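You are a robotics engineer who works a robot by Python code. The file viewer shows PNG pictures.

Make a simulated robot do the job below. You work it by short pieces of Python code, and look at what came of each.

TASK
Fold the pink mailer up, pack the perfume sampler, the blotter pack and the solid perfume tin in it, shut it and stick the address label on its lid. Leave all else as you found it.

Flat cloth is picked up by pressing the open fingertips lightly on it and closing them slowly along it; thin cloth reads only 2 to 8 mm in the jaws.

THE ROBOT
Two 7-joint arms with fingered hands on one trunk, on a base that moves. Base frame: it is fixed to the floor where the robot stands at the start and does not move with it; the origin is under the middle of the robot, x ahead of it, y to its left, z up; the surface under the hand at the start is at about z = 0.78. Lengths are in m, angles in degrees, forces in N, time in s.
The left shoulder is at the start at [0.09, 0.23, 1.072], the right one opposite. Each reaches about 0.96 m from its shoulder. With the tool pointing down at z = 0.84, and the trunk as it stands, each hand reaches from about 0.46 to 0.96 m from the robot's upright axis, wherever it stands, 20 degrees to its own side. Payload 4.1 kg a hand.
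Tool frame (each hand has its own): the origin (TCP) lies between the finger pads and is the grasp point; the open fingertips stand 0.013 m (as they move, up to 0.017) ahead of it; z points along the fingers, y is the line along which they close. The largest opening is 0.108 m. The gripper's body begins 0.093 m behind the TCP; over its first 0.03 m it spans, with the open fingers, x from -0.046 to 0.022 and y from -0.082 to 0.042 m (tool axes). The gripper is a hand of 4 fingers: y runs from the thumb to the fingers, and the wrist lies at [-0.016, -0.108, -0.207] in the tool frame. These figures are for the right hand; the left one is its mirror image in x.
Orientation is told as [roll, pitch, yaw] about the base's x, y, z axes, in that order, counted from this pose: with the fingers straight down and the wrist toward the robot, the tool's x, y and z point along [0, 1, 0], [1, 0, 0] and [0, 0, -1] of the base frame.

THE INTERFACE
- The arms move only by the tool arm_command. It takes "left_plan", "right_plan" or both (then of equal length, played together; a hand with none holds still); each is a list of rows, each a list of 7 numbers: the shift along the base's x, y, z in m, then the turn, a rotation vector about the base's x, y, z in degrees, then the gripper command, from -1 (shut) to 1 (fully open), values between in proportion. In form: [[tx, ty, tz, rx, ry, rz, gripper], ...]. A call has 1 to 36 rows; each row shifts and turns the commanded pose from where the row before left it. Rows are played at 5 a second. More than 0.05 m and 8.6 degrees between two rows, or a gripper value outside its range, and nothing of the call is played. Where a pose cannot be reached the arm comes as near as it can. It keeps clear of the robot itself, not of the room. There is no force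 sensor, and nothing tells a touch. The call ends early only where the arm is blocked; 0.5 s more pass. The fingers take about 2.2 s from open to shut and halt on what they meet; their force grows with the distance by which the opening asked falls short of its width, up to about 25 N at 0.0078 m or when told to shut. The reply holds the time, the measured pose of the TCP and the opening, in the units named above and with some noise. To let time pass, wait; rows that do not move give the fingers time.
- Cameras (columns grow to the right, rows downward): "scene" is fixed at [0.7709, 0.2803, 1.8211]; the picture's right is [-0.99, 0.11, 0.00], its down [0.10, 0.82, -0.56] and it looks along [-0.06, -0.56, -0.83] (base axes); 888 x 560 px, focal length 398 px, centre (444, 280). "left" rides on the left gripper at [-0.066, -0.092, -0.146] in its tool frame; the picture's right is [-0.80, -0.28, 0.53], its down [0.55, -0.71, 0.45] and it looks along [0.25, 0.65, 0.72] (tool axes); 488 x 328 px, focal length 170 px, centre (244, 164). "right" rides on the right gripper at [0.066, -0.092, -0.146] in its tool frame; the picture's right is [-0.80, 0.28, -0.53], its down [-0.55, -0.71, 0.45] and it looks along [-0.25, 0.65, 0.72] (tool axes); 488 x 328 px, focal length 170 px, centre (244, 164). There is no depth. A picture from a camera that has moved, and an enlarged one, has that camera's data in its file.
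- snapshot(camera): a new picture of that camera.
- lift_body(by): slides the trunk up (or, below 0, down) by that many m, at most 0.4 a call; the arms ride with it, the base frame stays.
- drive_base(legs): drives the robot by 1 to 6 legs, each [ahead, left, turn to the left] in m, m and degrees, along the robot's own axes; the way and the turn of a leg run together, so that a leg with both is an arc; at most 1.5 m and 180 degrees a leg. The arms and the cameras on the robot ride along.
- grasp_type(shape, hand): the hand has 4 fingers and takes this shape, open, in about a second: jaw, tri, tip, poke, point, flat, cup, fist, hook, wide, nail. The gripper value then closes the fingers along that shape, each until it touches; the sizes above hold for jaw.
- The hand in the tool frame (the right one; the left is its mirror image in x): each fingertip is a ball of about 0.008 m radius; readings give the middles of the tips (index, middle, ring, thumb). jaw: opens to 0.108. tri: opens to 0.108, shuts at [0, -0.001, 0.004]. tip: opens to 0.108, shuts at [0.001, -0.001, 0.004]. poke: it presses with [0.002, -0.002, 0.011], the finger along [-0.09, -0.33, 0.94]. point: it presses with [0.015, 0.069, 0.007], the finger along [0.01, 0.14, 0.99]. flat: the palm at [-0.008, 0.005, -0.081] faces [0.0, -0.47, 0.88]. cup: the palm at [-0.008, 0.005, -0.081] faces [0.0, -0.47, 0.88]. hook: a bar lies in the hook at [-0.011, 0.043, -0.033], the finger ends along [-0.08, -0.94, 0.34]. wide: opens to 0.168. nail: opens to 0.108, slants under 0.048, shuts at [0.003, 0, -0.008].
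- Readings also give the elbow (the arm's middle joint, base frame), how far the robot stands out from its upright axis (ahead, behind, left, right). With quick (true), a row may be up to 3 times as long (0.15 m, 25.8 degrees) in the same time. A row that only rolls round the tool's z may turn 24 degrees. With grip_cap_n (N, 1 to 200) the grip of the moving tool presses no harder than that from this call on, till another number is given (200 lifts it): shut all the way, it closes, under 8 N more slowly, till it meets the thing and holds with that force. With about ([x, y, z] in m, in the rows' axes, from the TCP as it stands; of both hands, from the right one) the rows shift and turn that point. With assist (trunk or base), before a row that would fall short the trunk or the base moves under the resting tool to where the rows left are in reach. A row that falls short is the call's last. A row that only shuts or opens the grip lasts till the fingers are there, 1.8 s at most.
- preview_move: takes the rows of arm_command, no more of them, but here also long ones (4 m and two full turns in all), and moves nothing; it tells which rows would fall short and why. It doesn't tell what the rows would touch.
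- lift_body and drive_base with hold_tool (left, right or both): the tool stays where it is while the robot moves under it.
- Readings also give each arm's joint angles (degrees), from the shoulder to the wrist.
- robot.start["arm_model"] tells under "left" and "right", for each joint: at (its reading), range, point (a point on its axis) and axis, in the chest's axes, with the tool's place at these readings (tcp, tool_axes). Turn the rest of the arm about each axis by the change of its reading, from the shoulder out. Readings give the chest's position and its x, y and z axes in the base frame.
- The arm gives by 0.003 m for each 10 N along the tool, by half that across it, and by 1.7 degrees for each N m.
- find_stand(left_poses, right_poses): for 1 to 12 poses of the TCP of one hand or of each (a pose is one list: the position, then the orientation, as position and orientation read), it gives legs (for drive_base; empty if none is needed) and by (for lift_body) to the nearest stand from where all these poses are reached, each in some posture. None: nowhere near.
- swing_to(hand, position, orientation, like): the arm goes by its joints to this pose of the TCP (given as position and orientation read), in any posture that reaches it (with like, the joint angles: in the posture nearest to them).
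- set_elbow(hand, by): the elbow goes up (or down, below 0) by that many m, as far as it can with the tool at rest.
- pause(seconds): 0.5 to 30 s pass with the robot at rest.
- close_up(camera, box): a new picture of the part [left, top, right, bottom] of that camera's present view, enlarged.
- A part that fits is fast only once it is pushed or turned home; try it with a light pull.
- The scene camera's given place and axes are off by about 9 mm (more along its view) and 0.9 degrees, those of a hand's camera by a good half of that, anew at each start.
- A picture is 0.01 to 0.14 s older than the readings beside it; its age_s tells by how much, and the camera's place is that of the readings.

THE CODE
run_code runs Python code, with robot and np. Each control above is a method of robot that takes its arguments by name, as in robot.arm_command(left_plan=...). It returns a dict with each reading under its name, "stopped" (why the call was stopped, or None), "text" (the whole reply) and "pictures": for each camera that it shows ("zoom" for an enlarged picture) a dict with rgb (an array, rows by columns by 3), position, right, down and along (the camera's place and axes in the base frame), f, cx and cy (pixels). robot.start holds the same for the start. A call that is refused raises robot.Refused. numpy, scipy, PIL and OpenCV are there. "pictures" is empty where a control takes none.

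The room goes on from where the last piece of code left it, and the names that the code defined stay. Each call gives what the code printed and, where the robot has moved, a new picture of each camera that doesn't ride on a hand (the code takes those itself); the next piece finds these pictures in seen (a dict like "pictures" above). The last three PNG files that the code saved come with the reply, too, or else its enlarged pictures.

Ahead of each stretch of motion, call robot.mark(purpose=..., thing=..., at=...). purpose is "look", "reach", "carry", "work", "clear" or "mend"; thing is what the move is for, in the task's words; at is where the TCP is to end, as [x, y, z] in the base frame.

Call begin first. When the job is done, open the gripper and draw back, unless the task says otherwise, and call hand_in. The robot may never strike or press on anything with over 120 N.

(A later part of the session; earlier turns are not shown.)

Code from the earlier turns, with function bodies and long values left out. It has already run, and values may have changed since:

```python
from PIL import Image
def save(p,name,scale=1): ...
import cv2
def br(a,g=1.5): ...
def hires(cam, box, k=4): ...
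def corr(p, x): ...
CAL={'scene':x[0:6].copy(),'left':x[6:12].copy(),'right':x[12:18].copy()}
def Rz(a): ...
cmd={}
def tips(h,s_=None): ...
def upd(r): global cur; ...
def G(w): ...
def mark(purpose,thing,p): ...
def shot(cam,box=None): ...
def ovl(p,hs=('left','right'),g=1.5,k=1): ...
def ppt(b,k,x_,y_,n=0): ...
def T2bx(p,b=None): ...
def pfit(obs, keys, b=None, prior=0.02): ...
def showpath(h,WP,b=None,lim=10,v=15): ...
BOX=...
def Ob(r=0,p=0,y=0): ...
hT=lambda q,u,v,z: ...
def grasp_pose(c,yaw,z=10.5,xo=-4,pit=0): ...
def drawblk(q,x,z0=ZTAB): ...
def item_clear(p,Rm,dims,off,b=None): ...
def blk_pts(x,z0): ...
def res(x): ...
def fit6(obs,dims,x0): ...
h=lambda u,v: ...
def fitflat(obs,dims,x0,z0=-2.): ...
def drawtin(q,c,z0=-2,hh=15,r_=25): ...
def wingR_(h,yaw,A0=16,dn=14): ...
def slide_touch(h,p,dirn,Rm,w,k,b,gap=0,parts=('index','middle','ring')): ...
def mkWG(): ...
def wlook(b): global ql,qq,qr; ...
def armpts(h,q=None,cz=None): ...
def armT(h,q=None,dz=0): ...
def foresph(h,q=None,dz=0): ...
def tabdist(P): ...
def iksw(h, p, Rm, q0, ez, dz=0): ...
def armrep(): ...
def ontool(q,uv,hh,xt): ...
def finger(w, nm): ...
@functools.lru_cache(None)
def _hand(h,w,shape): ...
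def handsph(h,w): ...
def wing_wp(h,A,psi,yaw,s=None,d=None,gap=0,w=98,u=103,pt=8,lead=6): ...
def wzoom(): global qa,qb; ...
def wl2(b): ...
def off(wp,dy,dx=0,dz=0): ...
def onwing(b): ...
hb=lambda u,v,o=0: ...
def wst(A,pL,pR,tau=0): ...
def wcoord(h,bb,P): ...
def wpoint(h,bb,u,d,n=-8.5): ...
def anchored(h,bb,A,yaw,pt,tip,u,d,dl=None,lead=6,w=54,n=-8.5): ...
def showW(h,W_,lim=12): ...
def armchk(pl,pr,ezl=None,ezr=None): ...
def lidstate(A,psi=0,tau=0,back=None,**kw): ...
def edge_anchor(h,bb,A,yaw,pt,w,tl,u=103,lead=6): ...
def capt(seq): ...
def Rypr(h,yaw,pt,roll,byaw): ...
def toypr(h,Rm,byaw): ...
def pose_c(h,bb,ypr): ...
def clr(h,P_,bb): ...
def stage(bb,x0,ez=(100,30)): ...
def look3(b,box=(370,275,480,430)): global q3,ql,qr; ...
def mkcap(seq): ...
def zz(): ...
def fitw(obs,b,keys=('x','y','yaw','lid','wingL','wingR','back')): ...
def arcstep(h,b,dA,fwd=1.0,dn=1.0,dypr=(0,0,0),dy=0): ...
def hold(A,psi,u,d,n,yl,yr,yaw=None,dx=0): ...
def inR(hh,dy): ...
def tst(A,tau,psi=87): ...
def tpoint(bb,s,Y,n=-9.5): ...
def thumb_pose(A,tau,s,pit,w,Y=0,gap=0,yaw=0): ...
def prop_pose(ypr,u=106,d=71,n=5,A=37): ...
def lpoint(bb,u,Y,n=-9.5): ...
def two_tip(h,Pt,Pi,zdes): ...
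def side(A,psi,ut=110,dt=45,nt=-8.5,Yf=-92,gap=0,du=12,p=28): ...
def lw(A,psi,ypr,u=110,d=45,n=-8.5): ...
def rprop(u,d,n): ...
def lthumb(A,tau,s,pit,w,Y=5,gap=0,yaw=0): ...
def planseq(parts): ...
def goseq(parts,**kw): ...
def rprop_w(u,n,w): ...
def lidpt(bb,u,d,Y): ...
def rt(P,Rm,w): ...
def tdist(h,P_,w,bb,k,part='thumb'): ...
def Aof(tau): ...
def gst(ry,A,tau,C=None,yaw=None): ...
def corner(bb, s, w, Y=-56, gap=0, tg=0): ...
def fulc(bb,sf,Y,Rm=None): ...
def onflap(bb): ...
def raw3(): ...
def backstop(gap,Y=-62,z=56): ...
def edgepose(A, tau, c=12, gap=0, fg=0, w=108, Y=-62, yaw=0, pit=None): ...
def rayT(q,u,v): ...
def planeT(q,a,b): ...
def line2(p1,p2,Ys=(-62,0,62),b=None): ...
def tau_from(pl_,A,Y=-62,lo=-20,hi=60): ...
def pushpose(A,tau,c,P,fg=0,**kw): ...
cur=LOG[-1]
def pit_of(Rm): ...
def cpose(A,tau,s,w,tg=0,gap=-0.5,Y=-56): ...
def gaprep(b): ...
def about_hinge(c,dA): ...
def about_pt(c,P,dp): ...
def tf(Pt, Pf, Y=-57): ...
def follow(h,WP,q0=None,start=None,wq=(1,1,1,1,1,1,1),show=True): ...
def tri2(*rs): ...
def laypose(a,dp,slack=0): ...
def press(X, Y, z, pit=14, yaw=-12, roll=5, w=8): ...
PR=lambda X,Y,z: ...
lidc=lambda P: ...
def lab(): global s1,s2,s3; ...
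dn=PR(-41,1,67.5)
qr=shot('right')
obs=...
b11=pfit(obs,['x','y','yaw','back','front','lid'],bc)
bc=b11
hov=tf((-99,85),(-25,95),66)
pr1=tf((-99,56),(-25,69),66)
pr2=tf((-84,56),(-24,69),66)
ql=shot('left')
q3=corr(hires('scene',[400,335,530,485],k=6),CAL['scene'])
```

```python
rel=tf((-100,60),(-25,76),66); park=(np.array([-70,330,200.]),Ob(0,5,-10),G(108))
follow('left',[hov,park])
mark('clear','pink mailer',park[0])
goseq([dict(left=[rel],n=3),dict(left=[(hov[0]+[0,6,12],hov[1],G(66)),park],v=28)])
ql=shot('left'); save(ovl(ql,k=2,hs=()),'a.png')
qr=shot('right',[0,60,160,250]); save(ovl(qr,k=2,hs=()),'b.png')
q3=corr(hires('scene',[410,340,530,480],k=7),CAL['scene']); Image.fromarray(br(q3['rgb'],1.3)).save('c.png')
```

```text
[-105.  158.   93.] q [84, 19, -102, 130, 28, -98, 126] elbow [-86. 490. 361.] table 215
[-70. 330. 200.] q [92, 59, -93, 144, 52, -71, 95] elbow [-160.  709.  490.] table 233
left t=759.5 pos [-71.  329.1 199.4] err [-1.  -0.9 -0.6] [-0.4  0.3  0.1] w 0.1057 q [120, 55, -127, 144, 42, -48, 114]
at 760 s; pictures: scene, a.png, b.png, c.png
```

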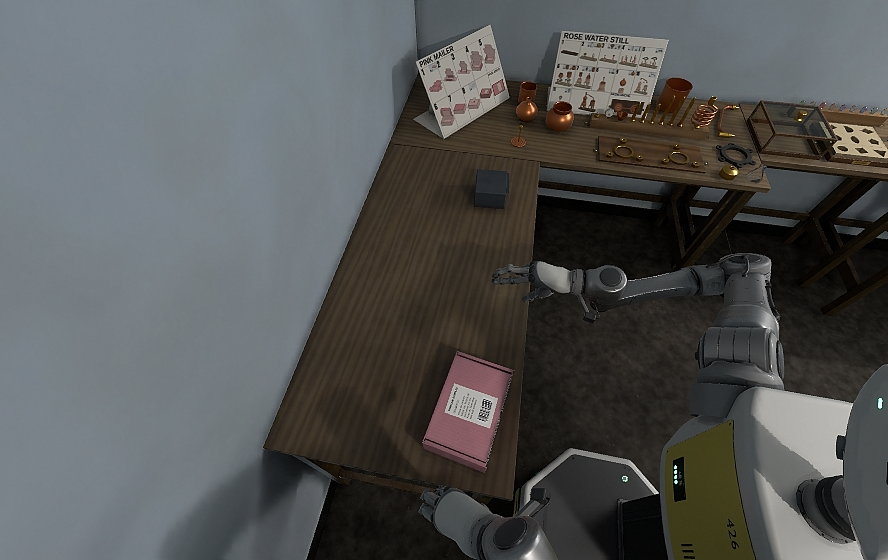

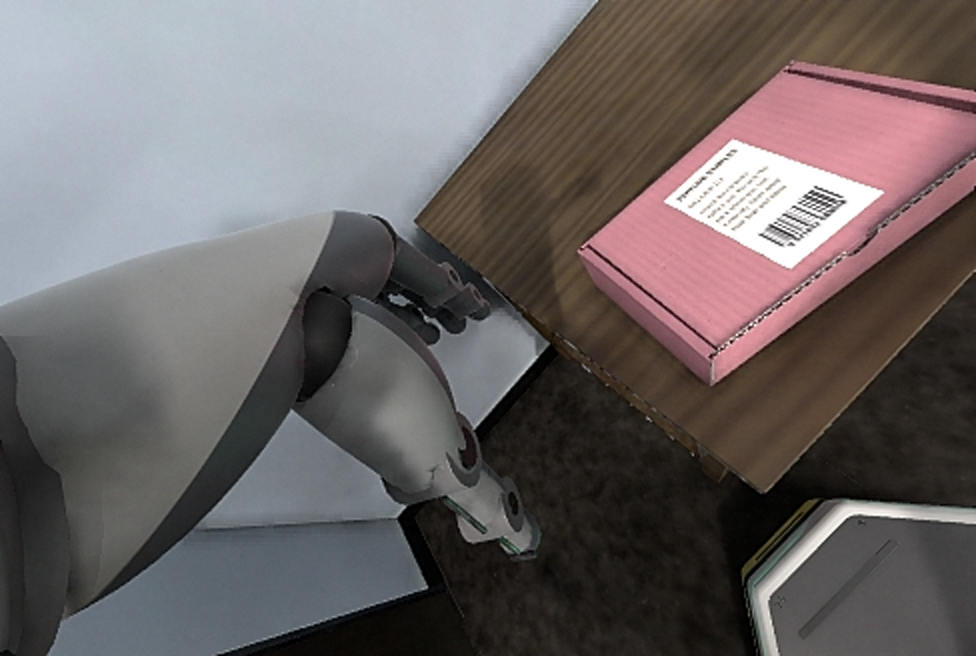

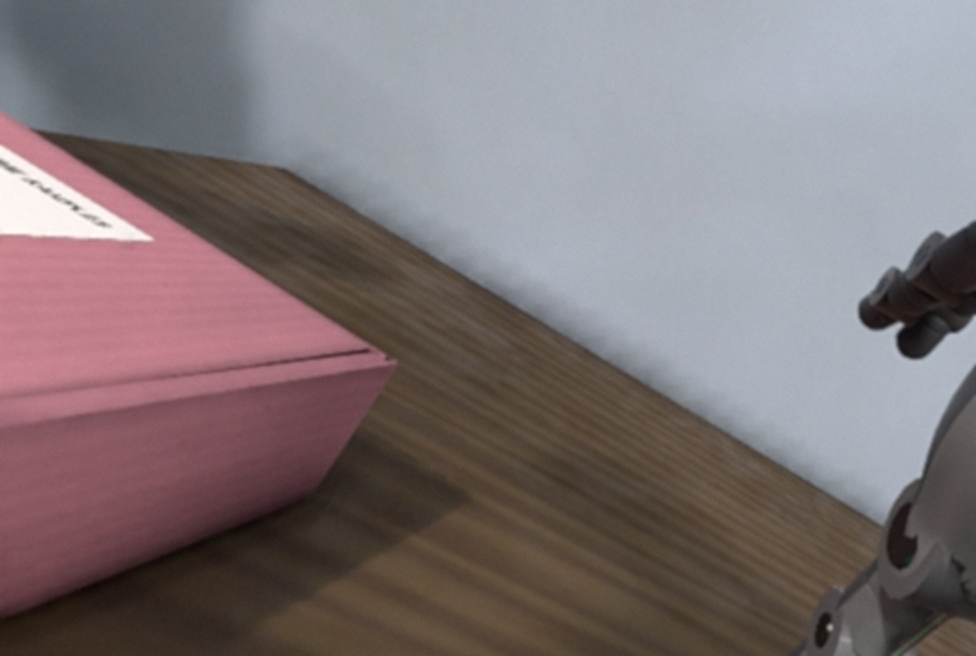

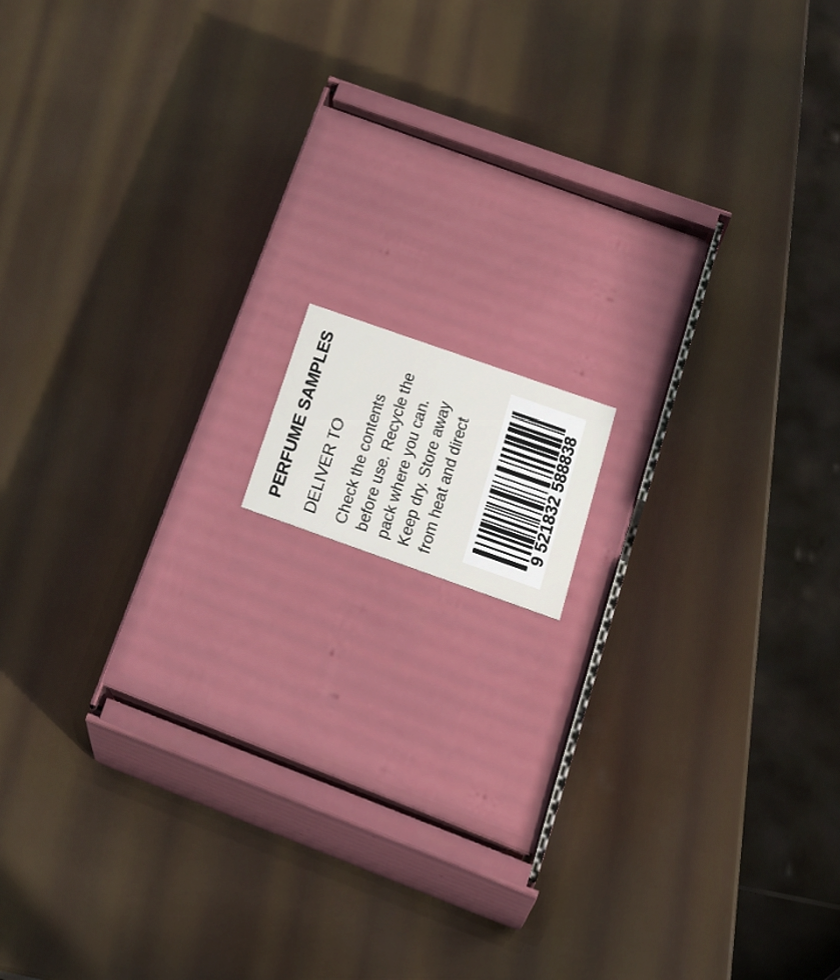

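```python
before=q3['rgb'].copy()
r=upd(robot.pause(seconds=5))
q3=corr(hires('scene',[410,340,530,480],k=7),CAL['scene'])
d=np.abs(cv2.GaussianBlur(before,(0,0),2).astype(int)-cv2.GaussianBlur(q3['rgb'],(0,0),2).astype(int)).max(2); print('max change',d.max(),'px over 25:',(d>25).sum())
C=[T2bx(hT(q3,*uv,z)) for uv,z in [((309,304),70.5),((241,508),70.5),((616,408),67.5),((560,620),67.5)]]; print('label corners',np.round(C,1).tolist(),'centre',np.round(np.mean(C,0),1))
now=robot.snapshot(camera='scene')['pictures']['scene']['rgb']; st=robot.start['pictures']['scene']['rgb']
Image.fromarray(np.vstack([cv2.resize(br(im[10:250,380:888],1.3),None,fx=2,fy=2,interpolation=cv2.INTER_CUBIC) for im in (st,now)])).save('a.png')
s2=shot('left',[280,20,488,200]); save(ovl(s2,k=2,hs=(),g=1.1),'b.png'); print(cur['left_grip_width'],cur['right_grip_width'])
```

```text
max change 9 px over 25: 0
label corners [[55.9, -36.9, 70.5], [54.2, 39.3, 70.5], [-57.9, -39.2, 67.5], [-59.6, 36.8, 67.5]] centre [-1.8 -0.  69. ]
0.1047 0.1058
at 765 s; pictures: scene, a.png, b.png
```

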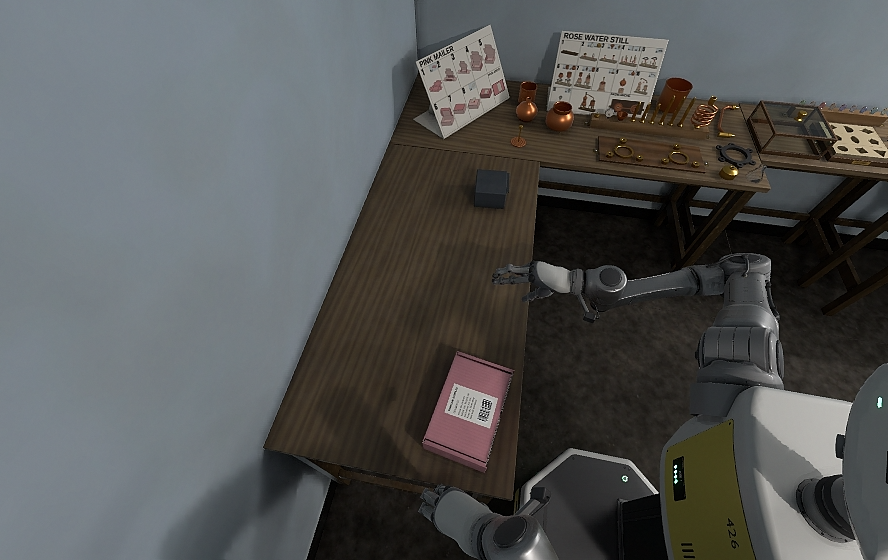

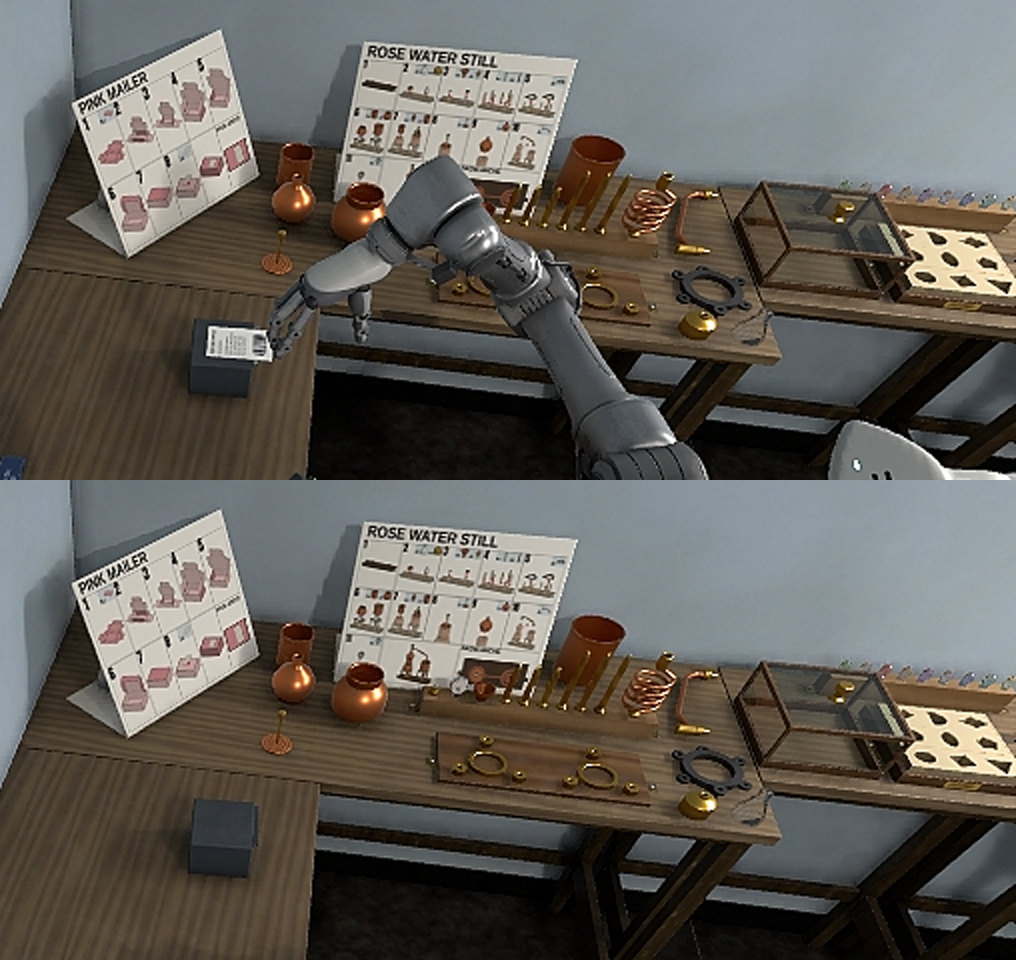

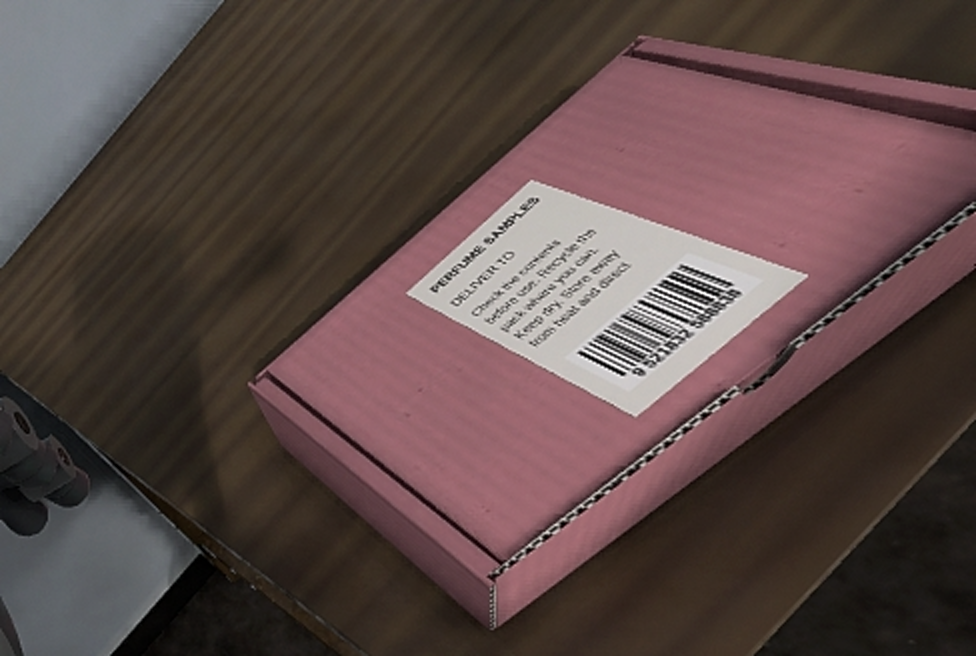

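Request:
hand_in()

```text
Handed in.
```

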